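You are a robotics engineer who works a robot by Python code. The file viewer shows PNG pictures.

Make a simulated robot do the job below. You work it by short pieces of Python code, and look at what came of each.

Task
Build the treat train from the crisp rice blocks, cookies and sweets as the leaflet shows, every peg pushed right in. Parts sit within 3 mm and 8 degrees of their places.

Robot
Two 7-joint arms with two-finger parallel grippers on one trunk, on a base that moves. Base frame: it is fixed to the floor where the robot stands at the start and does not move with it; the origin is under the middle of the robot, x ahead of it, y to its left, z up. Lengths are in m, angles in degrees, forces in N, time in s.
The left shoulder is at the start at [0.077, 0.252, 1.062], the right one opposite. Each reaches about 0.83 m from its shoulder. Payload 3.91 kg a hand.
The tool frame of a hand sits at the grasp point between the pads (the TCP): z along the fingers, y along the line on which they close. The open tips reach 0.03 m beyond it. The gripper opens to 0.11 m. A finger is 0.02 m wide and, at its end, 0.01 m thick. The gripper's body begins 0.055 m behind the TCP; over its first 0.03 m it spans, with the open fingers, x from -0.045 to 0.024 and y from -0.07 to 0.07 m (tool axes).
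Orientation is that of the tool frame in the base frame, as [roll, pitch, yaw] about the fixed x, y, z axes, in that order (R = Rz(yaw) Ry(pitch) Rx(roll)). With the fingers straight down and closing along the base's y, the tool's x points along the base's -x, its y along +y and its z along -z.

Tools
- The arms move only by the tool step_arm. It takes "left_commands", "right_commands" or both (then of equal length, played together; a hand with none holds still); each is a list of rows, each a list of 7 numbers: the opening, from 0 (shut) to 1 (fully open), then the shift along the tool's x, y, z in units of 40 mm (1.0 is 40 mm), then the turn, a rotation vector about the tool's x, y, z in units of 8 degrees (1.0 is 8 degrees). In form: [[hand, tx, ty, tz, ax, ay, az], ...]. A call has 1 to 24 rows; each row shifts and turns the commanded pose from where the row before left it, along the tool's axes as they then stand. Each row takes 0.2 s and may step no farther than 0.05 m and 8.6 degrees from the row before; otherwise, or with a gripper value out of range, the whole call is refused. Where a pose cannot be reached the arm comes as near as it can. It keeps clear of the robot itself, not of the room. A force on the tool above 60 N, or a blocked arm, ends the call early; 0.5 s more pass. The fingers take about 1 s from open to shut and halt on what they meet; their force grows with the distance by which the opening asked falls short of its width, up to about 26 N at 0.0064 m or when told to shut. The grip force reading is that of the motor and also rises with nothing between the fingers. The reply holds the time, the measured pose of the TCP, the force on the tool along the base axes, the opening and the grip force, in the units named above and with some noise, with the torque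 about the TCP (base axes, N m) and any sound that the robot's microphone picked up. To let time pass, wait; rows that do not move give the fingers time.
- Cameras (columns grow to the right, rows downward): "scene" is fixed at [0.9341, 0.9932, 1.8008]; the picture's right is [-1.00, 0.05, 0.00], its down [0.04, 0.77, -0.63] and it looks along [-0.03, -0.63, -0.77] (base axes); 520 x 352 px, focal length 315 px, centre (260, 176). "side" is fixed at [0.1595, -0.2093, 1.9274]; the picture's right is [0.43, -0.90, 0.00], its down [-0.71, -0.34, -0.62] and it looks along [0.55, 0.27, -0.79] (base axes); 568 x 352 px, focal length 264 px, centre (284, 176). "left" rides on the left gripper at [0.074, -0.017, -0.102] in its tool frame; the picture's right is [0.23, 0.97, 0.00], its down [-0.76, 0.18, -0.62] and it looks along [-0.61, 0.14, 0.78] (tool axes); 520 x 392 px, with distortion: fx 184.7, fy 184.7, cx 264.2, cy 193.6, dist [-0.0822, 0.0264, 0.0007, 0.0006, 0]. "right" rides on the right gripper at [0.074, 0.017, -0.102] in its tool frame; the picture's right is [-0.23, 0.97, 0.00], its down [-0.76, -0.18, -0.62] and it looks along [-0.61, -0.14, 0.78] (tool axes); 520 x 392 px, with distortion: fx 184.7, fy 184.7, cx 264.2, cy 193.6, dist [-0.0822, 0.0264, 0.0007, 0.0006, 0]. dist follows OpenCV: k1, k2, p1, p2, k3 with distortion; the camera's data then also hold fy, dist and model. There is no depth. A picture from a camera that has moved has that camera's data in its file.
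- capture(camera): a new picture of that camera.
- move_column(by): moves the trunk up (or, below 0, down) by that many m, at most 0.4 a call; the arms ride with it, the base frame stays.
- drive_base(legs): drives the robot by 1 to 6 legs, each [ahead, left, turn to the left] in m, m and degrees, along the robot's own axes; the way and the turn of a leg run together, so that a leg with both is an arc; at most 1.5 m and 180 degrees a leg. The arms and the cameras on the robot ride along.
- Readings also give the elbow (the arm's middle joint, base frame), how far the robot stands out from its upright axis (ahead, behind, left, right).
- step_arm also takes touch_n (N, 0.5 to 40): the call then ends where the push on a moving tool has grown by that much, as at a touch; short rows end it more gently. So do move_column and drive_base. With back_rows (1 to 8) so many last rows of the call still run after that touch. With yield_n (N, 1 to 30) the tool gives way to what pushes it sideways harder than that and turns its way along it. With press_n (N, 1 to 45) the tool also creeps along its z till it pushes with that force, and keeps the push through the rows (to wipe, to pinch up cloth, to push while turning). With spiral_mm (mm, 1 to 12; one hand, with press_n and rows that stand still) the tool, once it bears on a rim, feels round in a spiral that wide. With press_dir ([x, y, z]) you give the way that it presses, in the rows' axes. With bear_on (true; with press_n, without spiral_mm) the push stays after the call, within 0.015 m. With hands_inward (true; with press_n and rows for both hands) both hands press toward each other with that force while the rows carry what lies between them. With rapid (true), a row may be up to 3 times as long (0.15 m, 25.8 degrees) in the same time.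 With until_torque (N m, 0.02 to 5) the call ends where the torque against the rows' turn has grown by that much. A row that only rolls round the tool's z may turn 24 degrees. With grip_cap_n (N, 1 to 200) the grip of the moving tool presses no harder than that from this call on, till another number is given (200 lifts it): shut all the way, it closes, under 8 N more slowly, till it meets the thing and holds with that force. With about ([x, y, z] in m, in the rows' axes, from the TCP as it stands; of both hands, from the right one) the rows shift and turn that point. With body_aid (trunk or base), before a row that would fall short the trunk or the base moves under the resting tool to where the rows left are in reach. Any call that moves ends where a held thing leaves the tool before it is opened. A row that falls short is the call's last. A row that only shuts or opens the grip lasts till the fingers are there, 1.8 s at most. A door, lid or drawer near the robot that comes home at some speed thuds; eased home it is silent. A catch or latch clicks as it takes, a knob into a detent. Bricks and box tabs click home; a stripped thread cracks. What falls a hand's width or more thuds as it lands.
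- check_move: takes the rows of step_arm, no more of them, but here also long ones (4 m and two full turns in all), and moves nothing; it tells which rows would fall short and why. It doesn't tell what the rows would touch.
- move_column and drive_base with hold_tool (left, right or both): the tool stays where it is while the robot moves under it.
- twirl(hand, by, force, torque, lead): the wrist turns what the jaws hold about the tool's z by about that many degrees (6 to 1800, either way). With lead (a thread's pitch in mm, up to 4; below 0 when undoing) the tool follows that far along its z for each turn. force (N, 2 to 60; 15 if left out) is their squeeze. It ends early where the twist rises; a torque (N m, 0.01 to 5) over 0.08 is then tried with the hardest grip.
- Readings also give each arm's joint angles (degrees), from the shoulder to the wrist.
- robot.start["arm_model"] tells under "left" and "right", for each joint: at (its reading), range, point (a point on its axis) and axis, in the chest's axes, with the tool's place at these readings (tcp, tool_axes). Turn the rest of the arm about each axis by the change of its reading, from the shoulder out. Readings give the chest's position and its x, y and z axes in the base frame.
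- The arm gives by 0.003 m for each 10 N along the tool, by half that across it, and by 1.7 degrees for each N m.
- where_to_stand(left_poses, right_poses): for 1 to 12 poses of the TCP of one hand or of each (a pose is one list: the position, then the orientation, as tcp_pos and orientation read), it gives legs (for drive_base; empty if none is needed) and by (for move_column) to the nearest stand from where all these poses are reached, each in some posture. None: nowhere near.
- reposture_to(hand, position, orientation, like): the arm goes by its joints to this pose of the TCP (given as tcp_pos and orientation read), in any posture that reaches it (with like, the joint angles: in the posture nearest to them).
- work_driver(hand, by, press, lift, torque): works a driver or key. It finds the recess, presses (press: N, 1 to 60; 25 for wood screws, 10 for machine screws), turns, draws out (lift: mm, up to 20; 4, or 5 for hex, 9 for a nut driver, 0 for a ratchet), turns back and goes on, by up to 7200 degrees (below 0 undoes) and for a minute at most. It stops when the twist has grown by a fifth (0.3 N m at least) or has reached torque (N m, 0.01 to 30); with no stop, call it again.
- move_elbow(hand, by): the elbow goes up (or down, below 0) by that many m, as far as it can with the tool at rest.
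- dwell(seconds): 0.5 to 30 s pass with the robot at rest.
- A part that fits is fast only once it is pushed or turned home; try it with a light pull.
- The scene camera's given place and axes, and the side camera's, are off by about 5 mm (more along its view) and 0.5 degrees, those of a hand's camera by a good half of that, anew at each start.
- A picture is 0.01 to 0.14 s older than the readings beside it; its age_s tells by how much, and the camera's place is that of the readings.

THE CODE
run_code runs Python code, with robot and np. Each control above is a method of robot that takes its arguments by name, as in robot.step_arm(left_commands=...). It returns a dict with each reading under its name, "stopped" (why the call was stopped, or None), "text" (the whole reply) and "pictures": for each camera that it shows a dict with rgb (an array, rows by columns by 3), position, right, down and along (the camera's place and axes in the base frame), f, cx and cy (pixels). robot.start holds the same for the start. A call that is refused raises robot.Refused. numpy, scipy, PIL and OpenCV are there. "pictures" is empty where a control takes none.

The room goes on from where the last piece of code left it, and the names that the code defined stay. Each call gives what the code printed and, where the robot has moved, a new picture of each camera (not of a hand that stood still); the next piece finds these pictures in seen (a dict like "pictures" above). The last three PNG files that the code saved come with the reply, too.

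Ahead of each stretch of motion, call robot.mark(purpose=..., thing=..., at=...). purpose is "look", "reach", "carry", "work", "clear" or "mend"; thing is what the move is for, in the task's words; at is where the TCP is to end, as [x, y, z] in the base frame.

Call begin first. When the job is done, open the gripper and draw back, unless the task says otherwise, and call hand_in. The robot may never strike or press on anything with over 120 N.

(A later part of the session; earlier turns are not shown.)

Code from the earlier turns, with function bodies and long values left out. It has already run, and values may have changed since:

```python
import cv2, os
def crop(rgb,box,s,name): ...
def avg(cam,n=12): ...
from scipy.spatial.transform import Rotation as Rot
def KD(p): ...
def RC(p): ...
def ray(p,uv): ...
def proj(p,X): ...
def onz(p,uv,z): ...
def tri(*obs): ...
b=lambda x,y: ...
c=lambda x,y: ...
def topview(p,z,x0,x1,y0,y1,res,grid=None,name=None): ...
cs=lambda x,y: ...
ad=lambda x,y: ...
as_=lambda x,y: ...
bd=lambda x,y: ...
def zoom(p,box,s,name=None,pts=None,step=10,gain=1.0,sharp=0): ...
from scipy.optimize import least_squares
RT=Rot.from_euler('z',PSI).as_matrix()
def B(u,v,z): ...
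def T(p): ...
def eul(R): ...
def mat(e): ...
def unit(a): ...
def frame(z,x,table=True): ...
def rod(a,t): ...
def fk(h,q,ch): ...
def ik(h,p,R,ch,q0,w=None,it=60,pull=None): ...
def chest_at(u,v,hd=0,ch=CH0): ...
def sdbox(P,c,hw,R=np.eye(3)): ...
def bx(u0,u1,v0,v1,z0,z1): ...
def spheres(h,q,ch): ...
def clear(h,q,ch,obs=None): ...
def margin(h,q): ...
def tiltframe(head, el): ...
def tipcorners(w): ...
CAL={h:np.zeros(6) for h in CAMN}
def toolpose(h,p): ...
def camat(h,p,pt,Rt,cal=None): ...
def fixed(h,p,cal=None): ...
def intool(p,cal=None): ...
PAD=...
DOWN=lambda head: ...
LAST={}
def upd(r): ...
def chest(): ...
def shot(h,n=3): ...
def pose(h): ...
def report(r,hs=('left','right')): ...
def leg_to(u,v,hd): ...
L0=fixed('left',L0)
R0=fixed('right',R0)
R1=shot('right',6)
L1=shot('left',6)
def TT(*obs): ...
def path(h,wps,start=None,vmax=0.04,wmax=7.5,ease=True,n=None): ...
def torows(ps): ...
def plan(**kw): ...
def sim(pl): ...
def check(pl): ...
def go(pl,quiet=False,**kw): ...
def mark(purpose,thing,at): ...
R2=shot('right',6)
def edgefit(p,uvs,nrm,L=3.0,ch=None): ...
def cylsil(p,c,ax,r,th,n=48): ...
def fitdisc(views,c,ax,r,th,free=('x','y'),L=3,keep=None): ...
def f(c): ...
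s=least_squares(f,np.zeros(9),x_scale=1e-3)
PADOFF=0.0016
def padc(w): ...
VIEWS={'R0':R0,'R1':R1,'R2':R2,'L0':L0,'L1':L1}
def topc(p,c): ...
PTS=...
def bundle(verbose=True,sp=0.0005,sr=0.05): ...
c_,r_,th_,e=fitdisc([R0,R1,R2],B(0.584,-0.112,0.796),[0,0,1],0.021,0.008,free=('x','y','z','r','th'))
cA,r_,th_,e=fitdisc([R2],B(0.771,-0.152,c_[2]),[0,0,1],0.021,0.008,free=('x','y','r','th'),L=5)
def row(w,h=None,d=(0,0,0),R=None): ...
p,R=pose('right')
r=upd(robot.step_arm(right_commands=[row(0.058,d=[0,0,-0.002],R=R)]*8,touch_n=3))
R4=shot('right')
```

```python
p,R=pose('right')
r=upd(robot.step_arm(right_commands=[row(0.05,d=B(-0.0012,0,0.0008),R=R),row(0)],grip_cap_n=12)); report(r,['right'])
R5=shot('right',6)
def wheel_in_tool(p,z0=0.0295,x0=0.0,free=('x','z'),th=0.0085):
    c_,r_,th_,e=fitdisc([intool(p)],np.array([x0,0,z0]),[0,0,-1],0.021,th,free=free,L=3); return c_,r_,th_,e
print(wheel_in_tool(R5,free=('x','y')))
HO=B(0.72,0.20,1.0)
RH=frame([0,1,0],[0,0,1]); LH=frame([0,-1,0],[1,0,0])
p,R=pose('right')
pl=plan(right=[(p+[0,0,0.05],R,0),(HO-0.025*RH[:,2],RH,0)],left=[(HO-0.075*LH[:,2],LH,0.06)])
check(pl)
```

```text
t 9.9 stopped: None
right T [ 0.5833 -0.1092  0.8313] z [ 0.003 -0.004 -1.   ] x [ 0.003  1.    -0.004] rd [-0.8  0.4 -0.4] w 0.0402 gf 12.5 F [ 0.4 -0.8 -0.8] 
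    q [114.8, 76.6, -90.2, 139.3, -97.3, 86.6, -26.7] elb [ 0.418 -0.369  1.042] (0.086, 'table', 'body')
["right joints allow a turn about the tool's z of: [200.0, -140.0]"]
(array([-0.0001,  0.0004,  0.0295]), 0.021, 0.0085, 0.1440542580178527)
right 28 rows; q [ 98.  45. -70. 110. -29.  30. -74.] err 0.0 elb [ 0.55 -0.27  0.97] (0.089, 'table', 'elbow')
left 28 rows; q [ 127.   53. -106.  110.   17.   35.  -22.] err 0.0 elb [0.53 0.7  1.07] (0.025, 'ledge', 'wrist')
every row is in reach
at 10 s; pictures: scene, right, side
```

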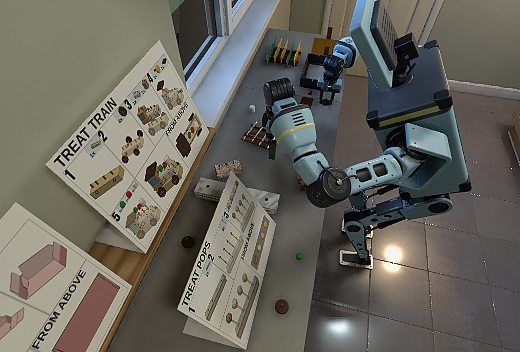

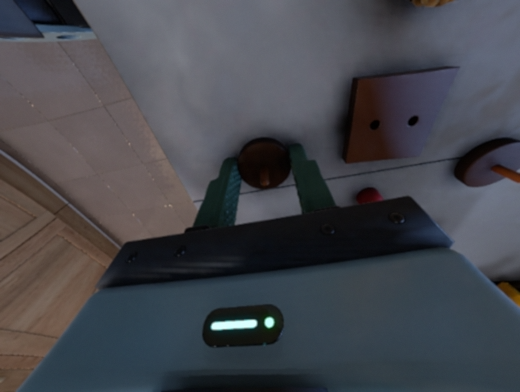

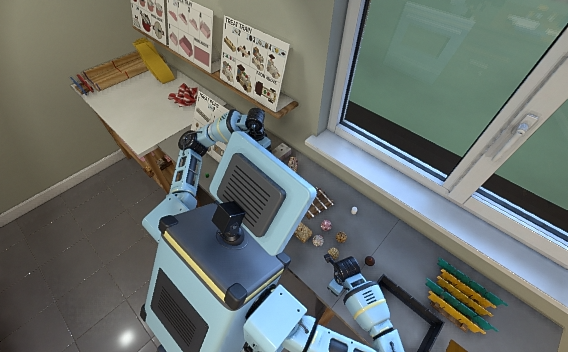

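```python
def swing(a,b_):
    c=np.cross(a,b_); n=np.linalg.norm(c); return np.zeros(3) if n<1e-9 else c/n*np.arctan2(n,a@b_)
class ST:
    def __init__(s,t,Rs,tws):
        s.t=t;s.R=Rs;s.sw=[];s.tw=[]
        for i in range(len(Rs)-1):
            sw=swing(Rs[i][:,2],Rs[i+1][:,2]); D=(Rot.from_rotvec(sw).as_matrix()@Rs[i]).T@Rs[i+1]; tw=np.degrees(np.arctan2(D[1,0],D[0,0]))
            if tws[i] is not None: tw=tw+360*np.round((tws[i]-tw)/360)
            s.sw.append(sw); s.tw.append(np.radians(tw))
    def mag(s,i): return np.degrees(np.hypot(np.linalg.norm(s.sw[i]),s.tw[i]))
    def __call__(s,tt):
        o=[]
        for x in tt:
            i=int(np.clip(np.searchsorted(s.t,x)-1,0,len(s.sw)-1)); f=(x-s.t[i])/(s.t[i+1]-s.t[i])
            o.append(Rot.from_rotvec(s.sw[i]*f).as_matrix()@s.R[i]@Rot.from_rotvec([0,0,s.tw[i]*f]).as_matrix())
        return Rot.from_matrix(o)
from scipy.interpolate import PchipInterpolator
def path(h,wps,start=None,vmax=0.04,wmax=7.8,ease=True,n=None):
    p0,R0_=start[:2] if start is not None else pose(h)
    ps=[np.array(p0)]+[np.array(w[0]) for w in wps]; Rs=[R0_]+[w[1] for w in wps]
    sl=ST(None,Rs,[w[3] if len(w)>3 else None for w in wps])
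    seg=[max(np.linalg.norm(ps[i+1]-ps[i])/vmax,sl.mag(i)/wmax,0.3) for i in range(len(wps))]
    s=np.r_[0,np.cumsum(seg)]; sl.t=s
    cp=PchipInterpolator(s,np.array(ps)@RT)
    N=n or max(int(np.ceil(s[-1]+(1.5 if ease else 0))),2)
    while True:
        t=np.linspace(0,1,N+1)
        if ease:
            vel=np.minimum(1,np.minimum(np.arange(N)+0.7,N-np.arange(N)-0.3)/2.2); t=np.r_[0,np.cumsum(vel)]/vel.sum()
        tt=np.clip(t*s[-1],0,s[-1]); PP=cp(tt)@RT.T; RR=sl(tt)
        if np.linalg.norm(np.diff(PP,axis=0),axis=1).max()<0.0485 and np.degrees((RR[:-1].inv()*RR[1:]).magnitude()).max()<8.45: break
        N+=1
    idx=np.clip(np.searchsorted(s,tt-1e-9)-1,0,len(wps)-1)
    return [(PP[i],RR[i].as_matrix(),wps[idx[i]][2]) for i in range(N+1)]
def plan(**kw):
    o={k:kw.pop(k) for k in('vmax','wmax','ease') if k in kw}; st={h:pose(h) for h in kw}
    pl={h:path(h,w,start=st[h],**o) for h,w in kw.items()}
    while len({len(v) for v in pl.values()})>1:
        N=max(len(v) for v in pl.values())-1
        pl={h:(v if len(v)-1==N else path(h,kw[h],start=st[h],n=N,**o)) for h,v in pl.items()}
    return pl
def rows_long(ps,k=24):
    i=np.unique(np.linspace(0,len(ps)-1,min(k,len(ps)-1)+1).round().astype(int)); return torows([ps[j] for j in i])
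def check(pl):
    sim(pl); r=robot.check_move(**{h+'_commands':rows_long(ps) for h,ps in pl.items()}); print(r['text']); return r
p,R=pose('right')
for tw in(180,-180):
    pl=plan(right=[(p+[0,0,0.05],R,0),(HO-0.025*RH[:,2],RH,0)],left=[(HO-0.075*LH[:,2],LH,0.06,tw)])
    print(tw); check(pl)
```

```text
180
right 28 rows; q [ 98.  45. -70. 110. -29.  30. -74.] err 0.0 elb [ 0.55 -0.27  0.97] (0.089, 'table', 'elbow')
left 28 rows; q [ 145.   49. -118.  111. -164.  -33. -172.] err 0.4786 elb [0.53 0.69 1.14] (-0.011, 'table', 'elbow')
left hand would fall short: row 9, 10, 11, 12, 13, 14, 15, 16, 17, 18, 19, 20, 21, 22, 23, 24 (row 9: joint 6, 7 at its end (1 is at the shoulder); short by 0.007 m and 8.0 degrees; another posture of the arm reaches the last pose; with body_aid the robot looks for a place from which the rows are in reach)
-180
right 28 rows; q [ 98.  45. -70. 110. -29.  30. -74.] err 0.0 elb [ 0.55 -0.27  0.97] (0.089, 'table', 'elbow')
left 28 rows; q [ 97.  52. -69. 110. -23.  36.  11.] err 0.0 elb [0.52 0.7  0.97] (0.08, 'leaflet', 'fore')
every row is in reach
at 10 s; pictures: scene, side
```

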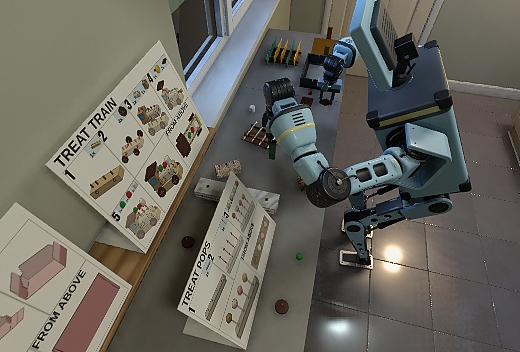

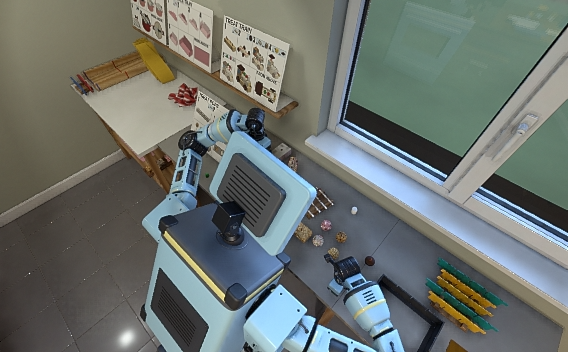

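```python
mark('carry','cookie wheel',HO-0.025*RH[:,2])
r=go(pl)
R6=shot('right',6);L6=shot('left',6)
cW,_,_,e=wheel_in_tool(R6,free=('x','y')); print(cW,e)
pR,RR_=pose('right'); cw=pR+RR_@cW
zoom(L6,(190,60,340,220),7,'a.png',gain=1.4,sharp=1,pts=np.vstack([proj(intool(L6),padc(LAST['left_gripper_width'])),cylsil(L6,cw,-RR_[:,2],0.021,0.0085)[0],proj(L6,padc(LAST['right_gripper_width'])@RR_.T+pR)]))
pL,RL_=pose('left')
zoom(R6,(190,60,340,220),7,'b.png',gain=1.4,sharp=1,pts=np.vstack([proj(intool(R6),padc(LAST['right_gripper_width'])),cylsil(R6,cw,-RR_[:,2],0.021,0.0085)[0],proj(R6,padc(LAST['left_gripper_width'])@RL_.T+pL)]))
```

```text
t 13.4 stopped: stopped in row 14 (right hand): the held thing left the tool; the commanded pose is now the measured one
right T [ 0.6124 -0.053   0.961 ] z [ 0.004  0.63  -0.777] x [-0.001  0.777  0.63 ] rd [-1.1 -0.2 -1. ] w 0.0218 gf 0.1 F [ 0.2 -0.4 -0.2] 
    q [119.2, 82.4, -76.1, 129.6, -57.0, 69.6, -45.1] elb [ 0.385 -0.373  1.064] (0.182, 'table', 'body')
left T [0.7266 0.373  1.033 ] z [ 0.004 -0.693 -0.721] x [-0.029 -0.721  0.692] rd [-0.1 -1.1 -0.3] w 0.0601 gf 0.0 F [0.3 0.9 0.4] 
    q [126.5, 55.9, -75.6, 105.7, -55.7, 71.7, -41.2] elb [0.521 0.712 1.079] (0.131, 'leaflet', 'fore')
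["left joints allow a turn about the tool's z of: [140.0, -230.0]", "right joints allow a turn about the tool's z of: [210.0, -130.0]", 'heard: thud', 'stopped in row 14 (right hand): the held thing left the tool; the commanded pose is now the measured one']
    right err mm [-108.7 -227.7  -38.7] deg [-50.88  -0.31  -0.13]
    left err mm [ 6.4 97.9 33.1] deg [ 35.88 -86.3  -36.57]
[-0.0003  0.0019  0.0295] 1.1580718468055688
at 14 s; pictures: scene, right, left, side, a.png, b.png
```

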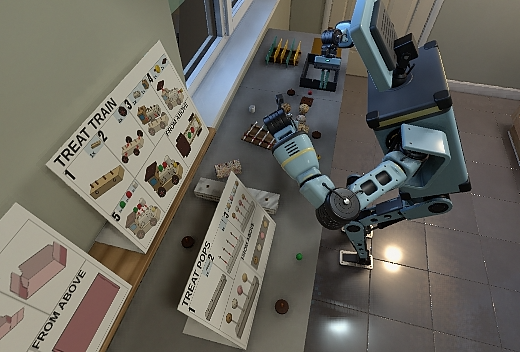

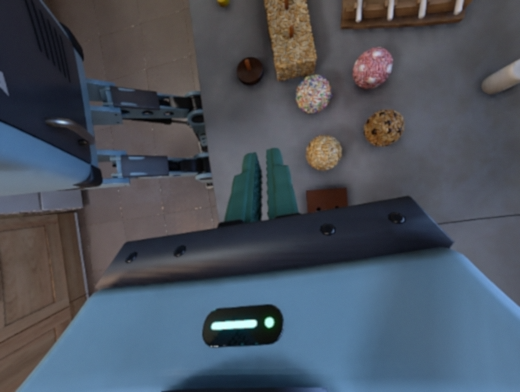

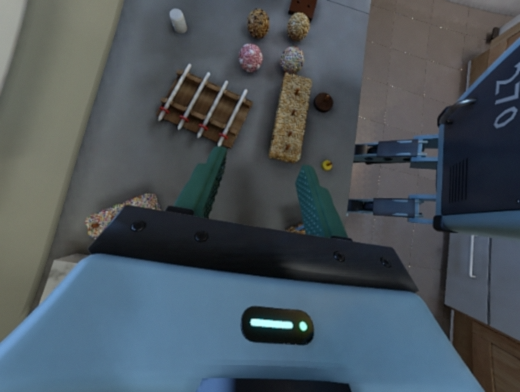

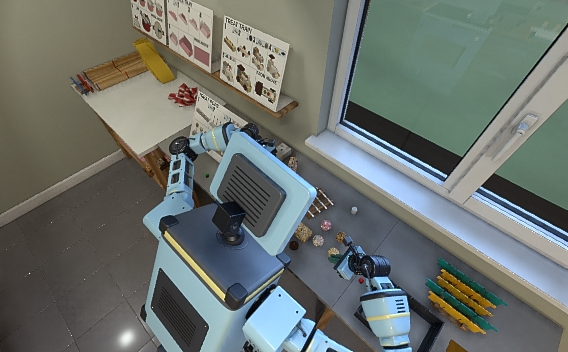

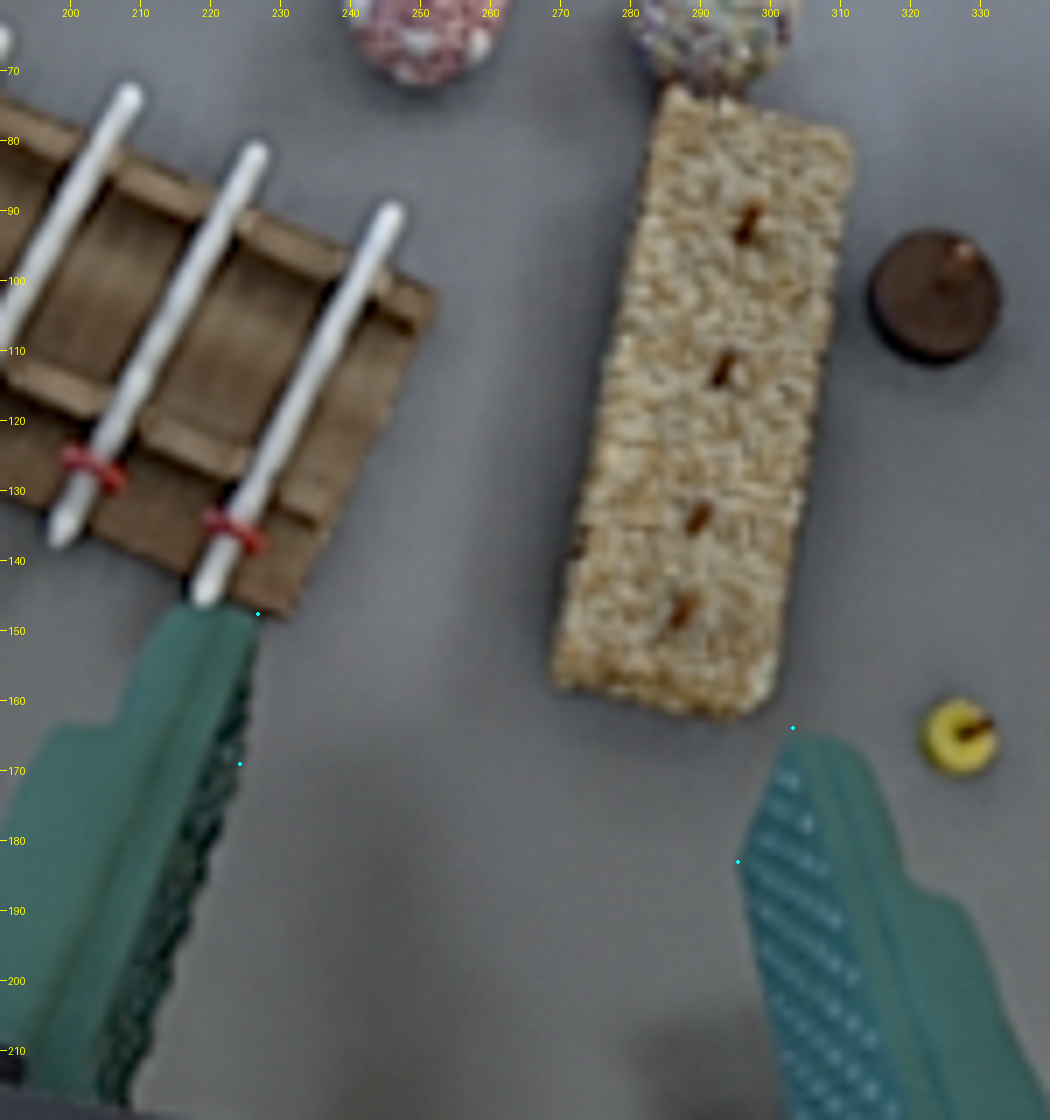

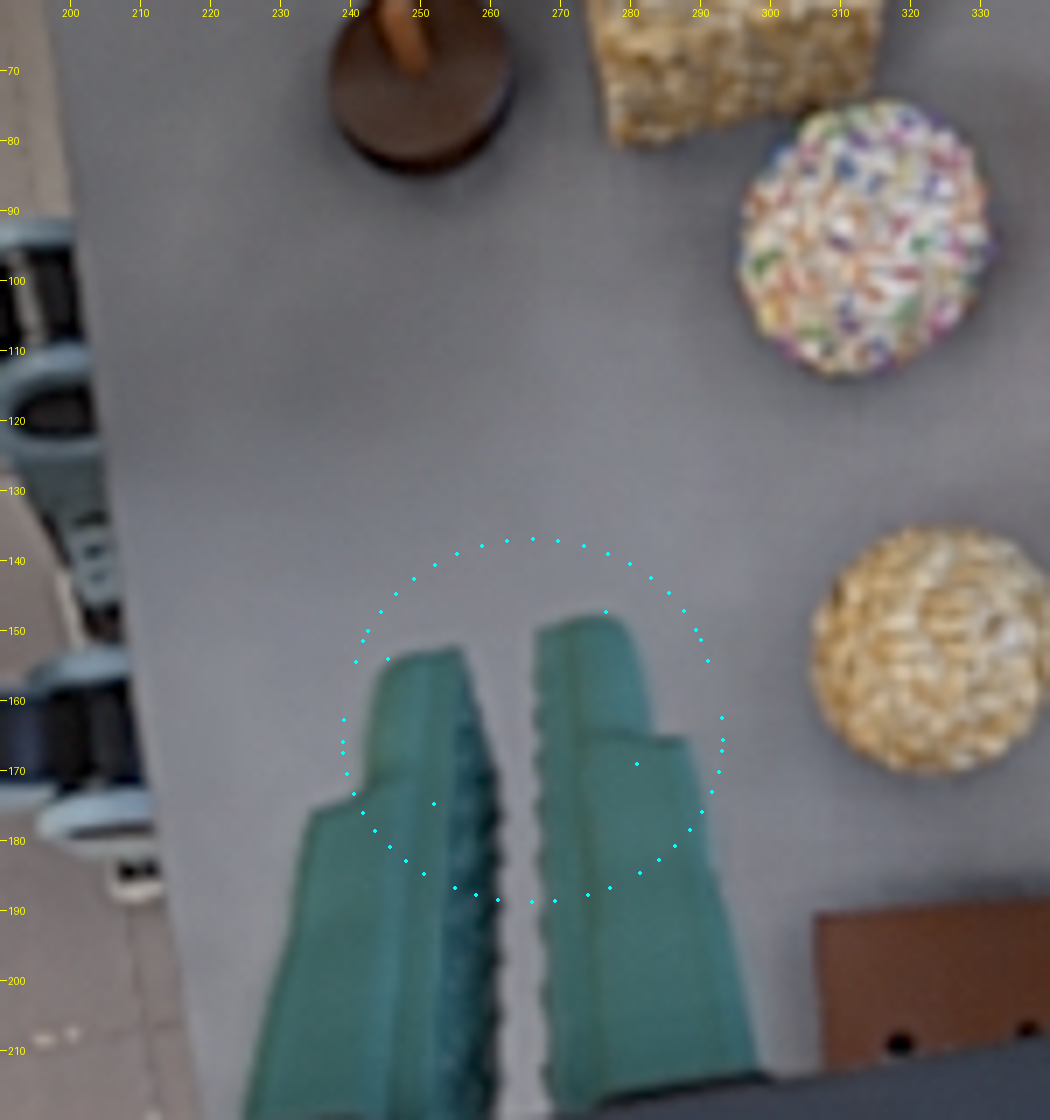

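```python
zoom(L6,(255,65,345,175),11,'a.png',gain=1.2,sharp=1)
zoom(R6,(205,0,335,95),10,'b.png',gain=1.2,sharp=1)
zoom(L1,(0,0,170,70),8,'c.png',gain=1.2,sharp=1)
cB,r_,th_,e=fitdisc([L6,R6],onz(R6,(250,72),0.804)-[0,0,0.004],[0,0,1],0.021,0.008,free=('x','y','z','r','th')); print(T(cB),r_,th_,e)
```

```text
[0.602  0.1362 0.8031] 0.020832683944747906 0.008170165731826502 0.3683398525663517
at 14 s; pictures: a.png, b.png, c.png
```

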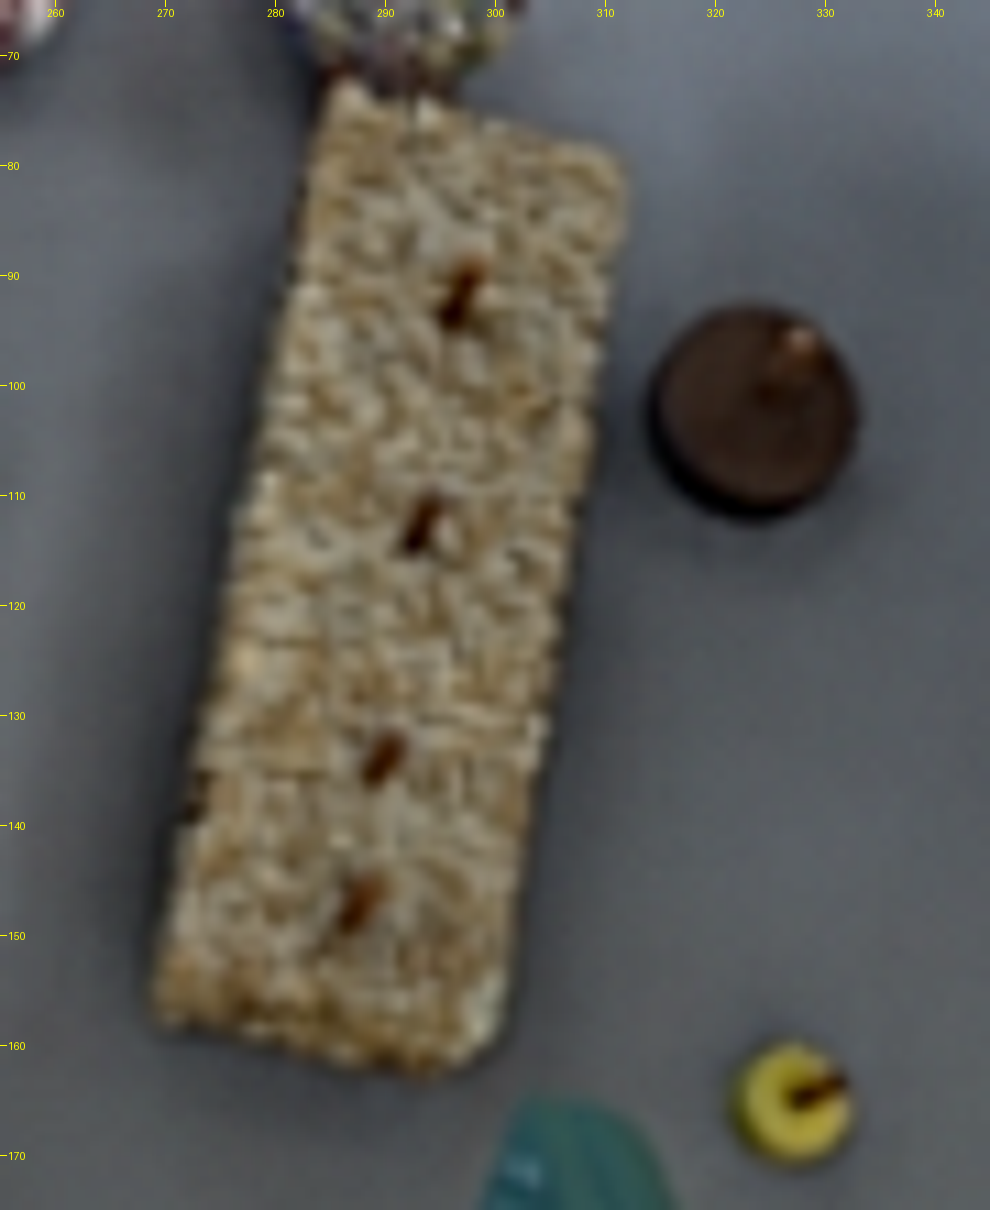

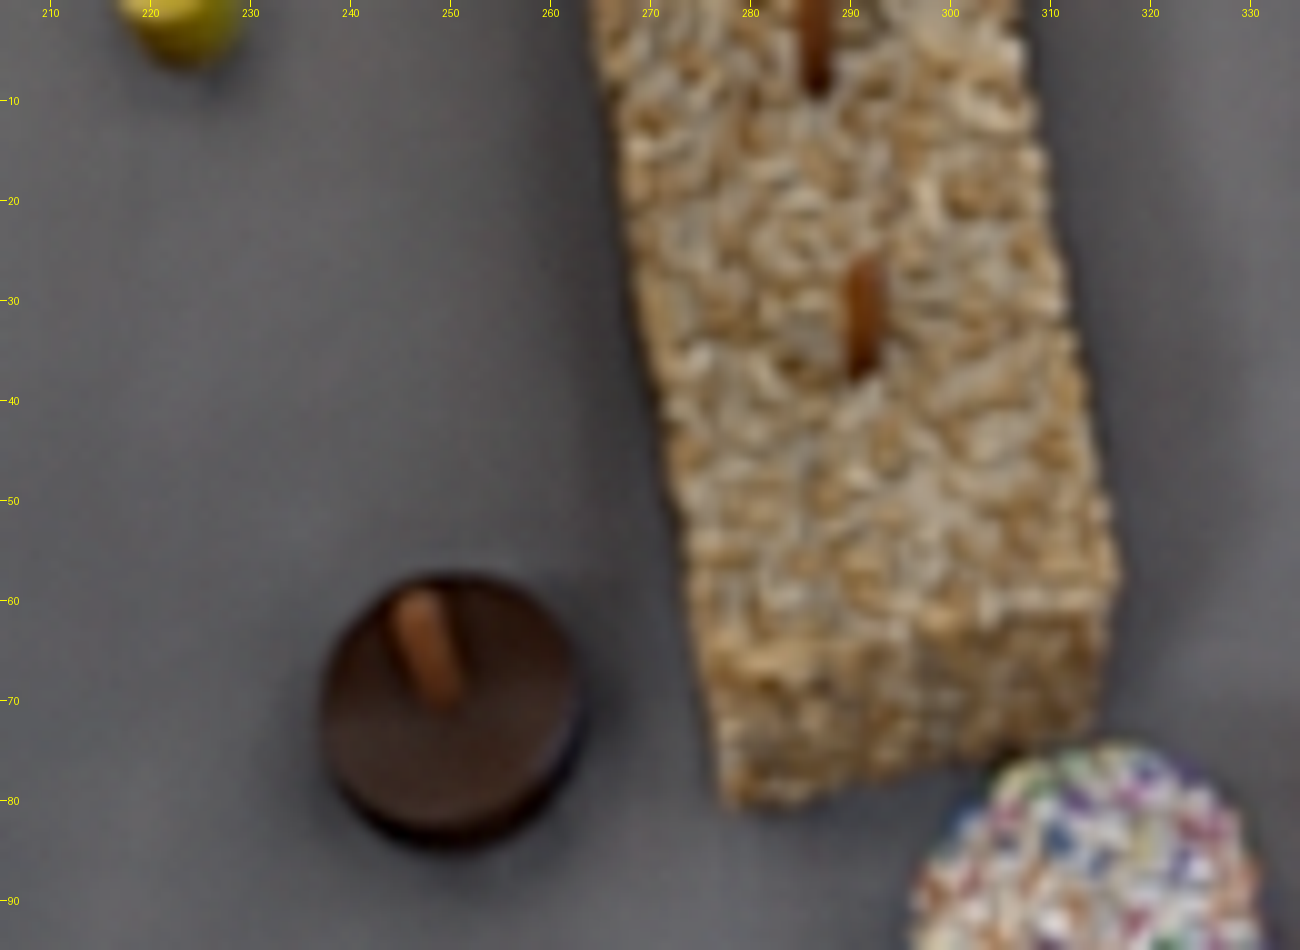

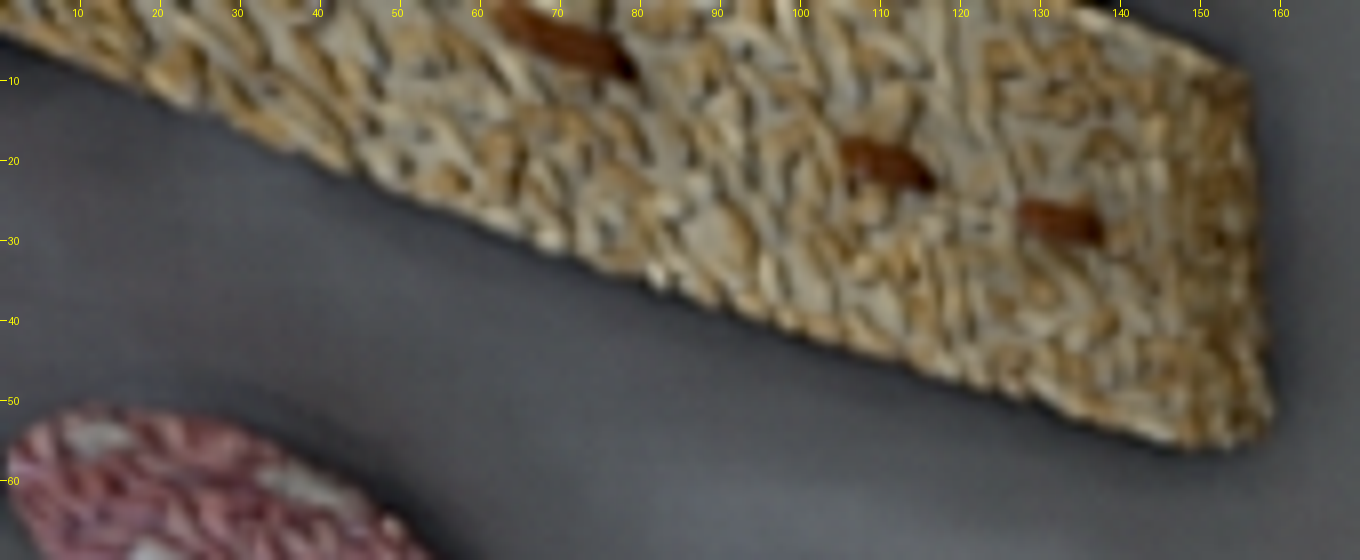

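```python
VIEWS.update(L6=L6,R6=R6,R4=R4)
PTS.pop('p4')
PTS.update({'p4':{'L6':(296.7,91.8),'R6':(291.3,31.8),'R1':(306.2,143.5),'L0':(104.8,165.0)},'p3':{'L6':(293.2,112.6),'R1':(329.9,139.8),'L0':(126.1,173.8),'L1':(70.5,5.3)},
'p2':{'L6':(289.8,134.0),'L1':(110.7,20.5),'R1':(352.3,135.8)},'p1':{'L6':(287.7,147.3),'L1':(132.5,27.6),'R1':(366.0,133.3)},
'wB2':{k:topc(VIEWS[k],B(0.602,0.136,0.801)) for k in('L6','R6')},'lamp':{'L6':(327.6,164.8),'R1':(368.4,74.9)}})
PTS['wB']['R4']=topc(R4,B(0.5836,-0.11,0.8005))
PTS['rh1']['R6']=(318.6,209.0)
X=bundle()
print('hole rear',T(onz(R1,(354.3,117.5),X['chF'][2])))
for nm,p,uv,z in[('top front near',R6,(274.5,65),0.832),('top front far',R6,(316.8,59.5),0.832),('bot front near',R6,(277.3,81),0.80),('top fn',L6,(312.4,78.5),0.832),('top ff',L6,(285,72.5),0.832),('top rear near',L6,(300.7,158.5),0.832),('bot rear far',L6,(269,158.3),0.80),('bot rn',L6,(295.5,163.3),0.80),('top rn',R1,(375,116.5),0.832),('top rf',R1,(370.3,144.5),0.832)]: print(nm,T(onz(p,uv,z)))
```

```text
left [ 2.9737  0.5157 -1.8376] [ 0.1869 -0.2278  0.1293]
right [-2.1551 -0.5758 -0.8439] [-0.1915 -0.2259 -0.1913]
wB [ 0.5838 -0.1098  0.8054] 0.25
rh1 [ 0.6644 -0.0934  0.8106] 0.23
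rh2 [ 0.6906 -0.0961  0.8103] 0.3
chF [0.6417 0.1465 0.8255] 0.08
p4 [0.6699 0.1531 0.8414] 0.21
p3 [0.671  0.198  0.8429] 0.3
p2 [0.6722 0.2411 0.8422] 0.1
p1 [0.6728 0.2673 0.8414] 0.14
wB2 [0.6011 0.1373 0.806 ] 0.5
lamp [0.5786 0.2755 0.8123] 0.04
left 0.11 [-0.  -0.3 -0.1  0.3 -0.   0.   0.3  0.1]
right 0.11 [ 0.1 -0.3  0.4  0.1  0.4  0.3  0.3 -0. ]
right 0.066 [-0.3 -0.5 -0.1  0.4 -0.2  0.  -0.3 -0.5]
hole rear [0.6438 0.25   0.8255]
top front near [0.6398 0.1185 0.832 ]
top front far [0.6978 0.1113 0.832 ]
bot front near [0.6409 0.1139 0.8   ]
top fn [0.6385 0.1076 0.832 ]
top ff [0.6963 0.1094 0.832 ]
top rear near [0.6424 0.28   0.832 ]
bot rear far [0.6986 0.2815 0.8   ]
bot rn [0.6426 0.2816 0.8   ]
top rn [0.647  0.2858 0.832 ]
top rf [0.7032 0.2835 0.832 ]
at 14 s; pictures: none, as the robot has not moved
```

```python
def H4(p,R): M_=np.eye(4); M_[:3,:3]=R; M_[:3,3]=p; return M_
def pr(M_): return M_[:3,3].copy(),M_[:3,:3].copy()
inv=np.linalg.inv
def cframe(p,a,t): a=unit(a); t=unit(np.array(t,float)-np.dot(t,a)*a); return H4(p,RT@np.stack([a,np.cross(t,a),t],1))
def back(M_,d): p,R=pr(M_); return p-d*R[:,2],R
CH_H=0.034
C0=cframe(B(0.6711,0.1972,0.80),[-0.0254,-1,0],[0,0,1])
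def topgrip(a,t,tilt,sgn=1):
    s,c=np.sin(np.radians(tilt)),np.cos(np.radians(tilt)); R=frame([sgn*s,0,-c],[sgn*c,0,s],False); return H4(np.array([a,0,t])-0.03*R[:,2],R)
GL=topgrip(-0.032,0.010,25)
GR=H4([0.0185,-0.012,CH_H/2],frame([0,1,0],[-1,0,0],False))
CHO=cframe(B(0.69,0.19,0.895),[1,0,0],[0,1,1])
pl=plan(left=[(*back(C0@GL,0.06),0.076)],right=[(*back(CHO@GR,0.17),0.056)])
check(pl)
for n,h,M_ in(('Lho','left',CHO@GL),('Rho','right',CHO@GR)):
    q,e=ik(h,*pr(M_),chest(),LAST[h+'_joint angles']); print(n,q.round(),e,clear(h,q,chest()),T(fk(h,q,chest())[2][3]),T(M_[:3,3]))
```

```text
left 14 rows; q [125.  40. -91. 118. -82.  65. -14.] err 0.0 elb [0.58 0.64 1.07] (0.129, 'table', 'body')
right 14 rows; q [ 120.   52.  -66.  111.  -62.   71. -119.] err 0.0 elb [ 0.54 -0.29  1.06] (0.181, 'table', 'body')
every row is in reach
Lho [ 118.   40.  -89.  139. -131.   56.  121.] 3.710960123850264e-06 (0.105, 'table', 'body') [0.5815 0.6462 1.0368] [0.6453 0.2163 0.9213]
Rho [ 112.   37.  -79.  111.  -82.   55. -110.] 1.9395323898064843e-07 (0.112, 'table', 'body') [ 0.5939 -0.225   1.0121] [0.7085 0.1935 0.9155]
at 14 s; pictures: scene, side
```

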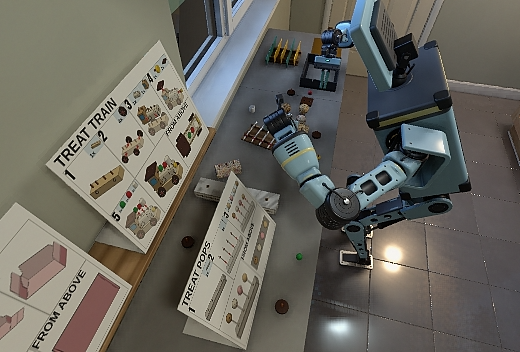

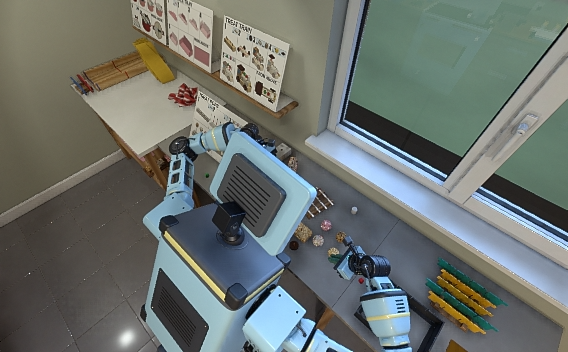

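```python
CHO=cframe(B(0.735,0.17,0.895),[1,0,0],[0,1,1])
pl=plan(left=[(*back(C0@GL,0.055),0.078)],right=[(*back(CHO@GR,0.15),0.056)])
mark('reach','chassis (long crisp rice block)',(C0@GL)[:3,3])
r=go(pl,grip_cap_n=200)
L7=shot('left',6);R7=shot('right',6)
CL,CW=0.17,0.056
def boxpts(C,L,W,Hh,n=8):
    P_=[]
    for a in np.linspace(-L/2,L/2,n):
        for w in(-W/2,W/2):
            for t in(0,Hh): P_.append([a,w,t])
    return np.array(P_)@C[:3,:3].T+C[:3,3]
def tf(C,P_): return np.array(P_,float)@C[:3,:3].T+C[:3,3]
PEGA=[-0.070,-0.044,0,0.044]
def chpts(C): return np.vstack([boxpts(C,CL,CW,CH_H),tf(C,[[a,0,CH_H+t] for a in PEGA for t in(0,0.016)]),tf(C,[[a,w,0.0235] for a in(-0.052,0.052) for w in(-CW/2,CW/2)])])
zoom(L7,(190,20,340,230),6,'a.png',gain=1.2,sharp=1,pts=proj(L7,chpts(C0)))
```

```text
t 17.3 stopped: None
left T [0.6721 0.2655 0.8872] z [-0.013 -0.426 -0.905] x [-0.022 -0.904  0.426] rd [-0.3 -0.3 -0.6] w 0.0782 gf 0.0 F [-0.1  0.1  0.4] 
    q [123.1, 39.3, -90.9, 118.3, -83.8, 64.8, -14.0] elb [0.585 0.644 1.059] (0.123, 'table', 'body')
right T [0.7539 0.0683 1.0235] z [-0.003  0.704 -0.711] x [-1.    -0.002  0.002] rd [-0.8  0.7 -1.2] w 0.0557 gf 0.0 F [-0.8  0.3  0.4] 
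    q [118.1, 47.8, -67.0, 101.0, -62.8, 73.5, -126.1] elb [ 0.554 -0.28   1.054] (0.176, 'table', 'elbow')
["left joints allow a turn about the tool's z of: [150.0, -190.0]", "right joints allow a turn about the tool's z of: [330.0, -50.0]"]
    left err mm [-0.7  0.4  0.2] deg [-0.23  0.13  0.02]
    right err mm [0.4 0.9 1.9] deg [-0.29  0.12  0.09]
at 17 s; pictures: scene, right, left, side, a.png
```

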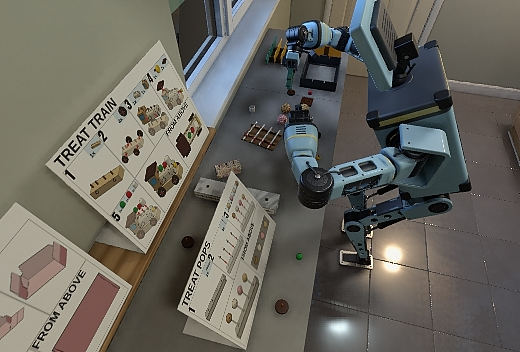

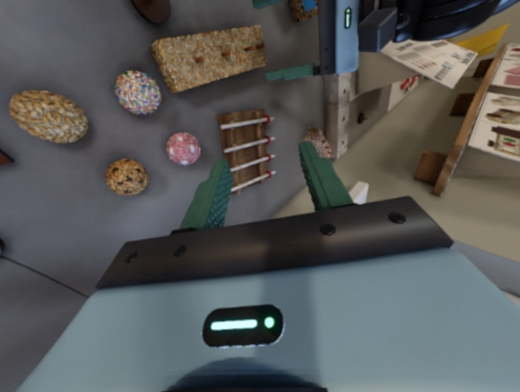

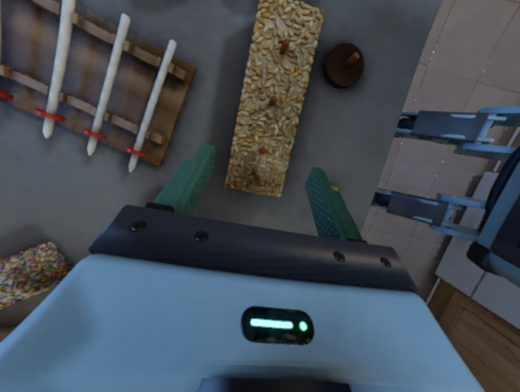

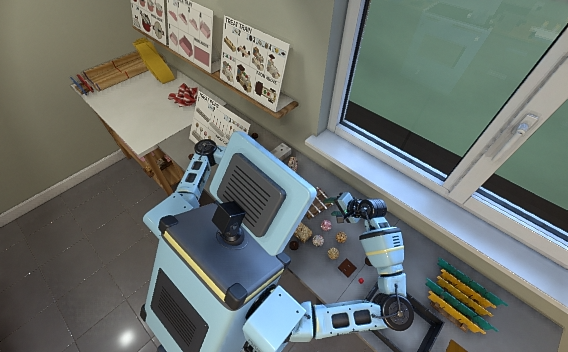

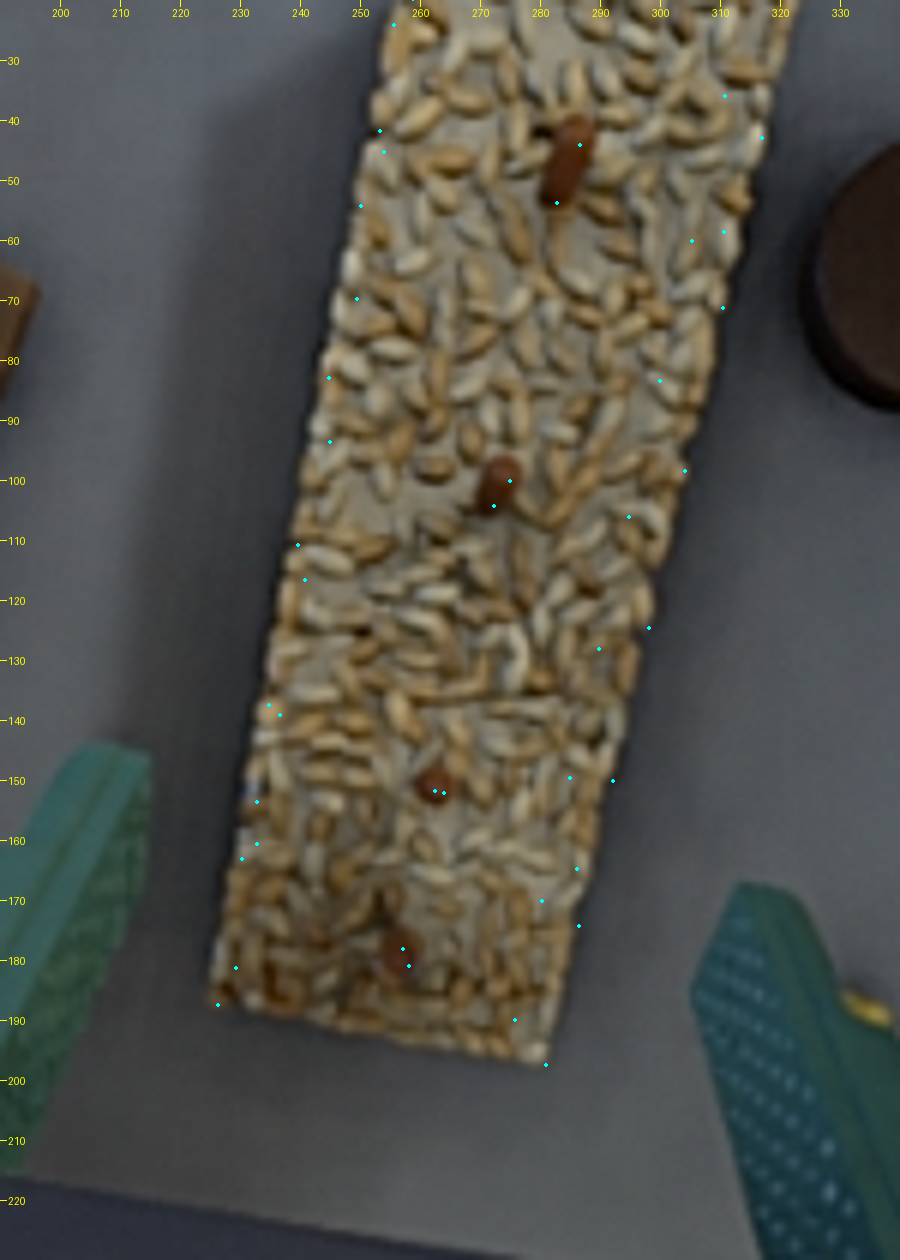

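```python
VIEWS.update(L7=L7,R7=R7)
PTS['p4']['L7']=(284.3,46.8);PTS['p3']['L7']=(273.0,100.8);PTS['p2']['L7']=(262.4,151.0);PTS['p1']['L7']=(256.9,178.8)
PTS['wB2']['L7']=topc(L7,B(0.601,0.137,0.801))
def grip(h,w=0,**kw):
    r=upd(robot.step_arm(**{h+'_commands':[row(w)]},**kw)); report(r,[h]); return r
C0=cframe(B(0.6718,0.1968,0.80),[-0.0254,-1,0],[0,0,1])
go(plan(left=[(*pr(C0@GL),0.076)],vmax=0.025))
grip('left')
L8=shot('left',6)
zoom(L8,(170,0,360,230),5,'a.png',gain=1.2,sharp=1,pts=proj(L8,chpts(C0)))
```

```text
t 18.4 stopped: None
left T [0.6749 0.2412 0.8367] z [-0.012 -0.426 -0.905] x [-0.02  -0.904  0.426] rd [-1.  -0.6 -0.3] w 0.0764 gf 0.0 F [ 0.5 -0.6  0.3] 
    q [119.8, 34.7, -95.3, 115.7, -90.0, 60.1, -11.8] elb [0.601 0.618 1.04 ] (0.073, 'table', 'body')
["left joints allow a turn about the tool's z of: [160.0, -180.0]"]
    left err mm [ 2.  -0.3 -0.5] deg [-0.23  0.12  0.13]
t 19.5 stopped: None
left T [0.6736 0.2412 0.8365] z [-0.012 -0.419 -0.908] x [-0.021 -0.908  0.419] rd [ 0.3 -1.1  0.3] w 0.056 gf 25.9 F [ 0.7 -0.8  0.4] 
    q [120.0, 34.4, -95.3, 115.6, -89.9, 60.6, -11.6] elb [0.597 0.62  1.039] (0.075, 'table', 'body')
["left joints allow a turn about the tool's z of: [160.0, -180.0]"]
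at 20 s; pictures: scene, left, side, a.png
```

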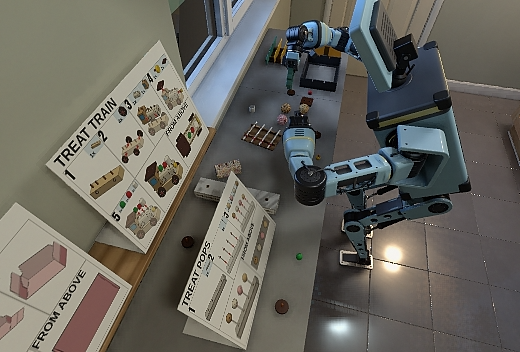

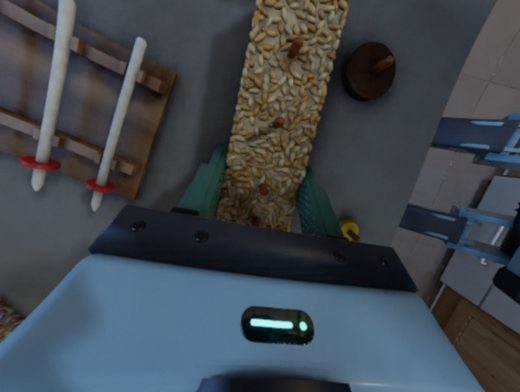

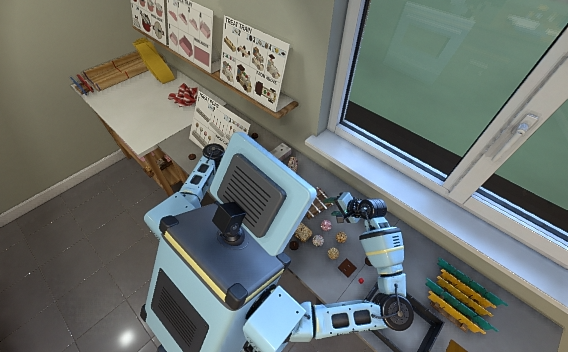

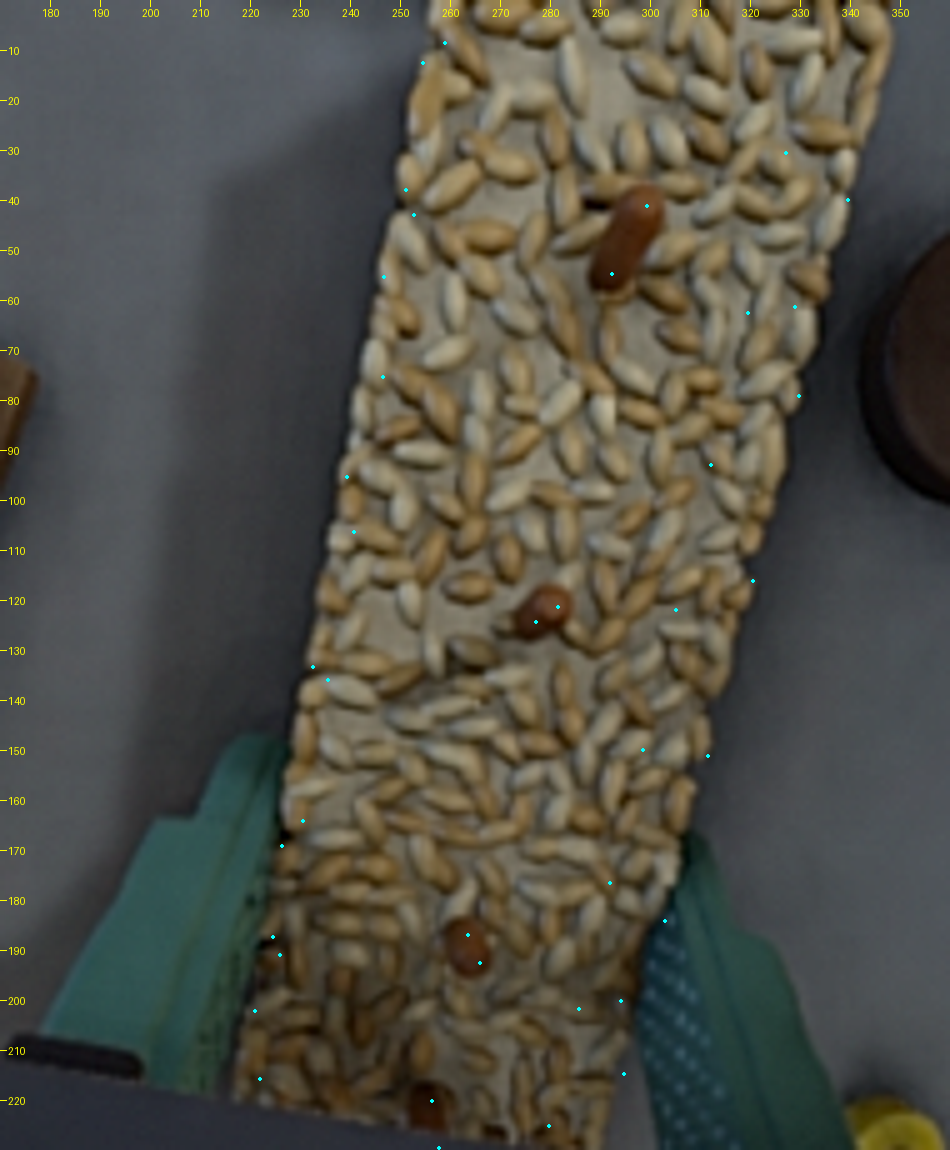

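```python
TL=H4(*pose('left')); CinL=inv(TL)@C0; CinL[1,3]=0; print(CinL)
p,R=pose('left')
pl=plan(left=[(p+B(0,0,0.06),R,0),(*pr(CHO@inv(CinL)),0)])
check(pl)
mark('carry','chassis',(CHO@inv(CinL))[:3,3])
r=go(pl)
L9=shot('left',6);R9=shot('right',6)
Cn=H4(*pose('left'))@CinL
zoom(L9,(170,0,360,230),4,'a.png',gain=1.2,sharp=1,pts=proj(L9,chpts(Cn)))
zoom(R9,(200,20,340,200),7,'b.png',gain=1.3,sharp=1,pts=proj(R9,chpts(Cn)))
```

```text
[[ 0.908   0.0022  0.419   0.025 ]
 [ 0.0012 -1.      0.0026  0.    ]
 [ 0.419  -0.0018 -0.908   0.0518]
 [ 0.      0.      0.      1.    ]]
left 16 rows; q [ 114.   36.  -84.  129. -127.   56.  112.] err 0.0 elb [0.59 0.63 1.02] (0.089, 'table', 'body')
every row is in reach
t 23.2 stopped: None
left T [0.6912 0.1961 0.9199] z [ 0.418 -0.649 -0.636] x [0.908 0.296 0.295] rd [-1.1  0.8  1.4] w 0.056 gf 26.3 F [ 0.2  0.6 -1.7] 
    q [112.0, 36.1, -82.7, 128.9, -127.7, 55.6, 110.5] elb [0.59  0.627 1.014] (0.105, 'table', 'body')
["left joints allow a turn about the tool's z of: [350.0, -120.0]"]
    left err mm [ 0.7  0.3 -0.9] deg [-0.33 -0.13 -0.21]
at 23 s; pictures: scene, left, side, a.png, b.png
```

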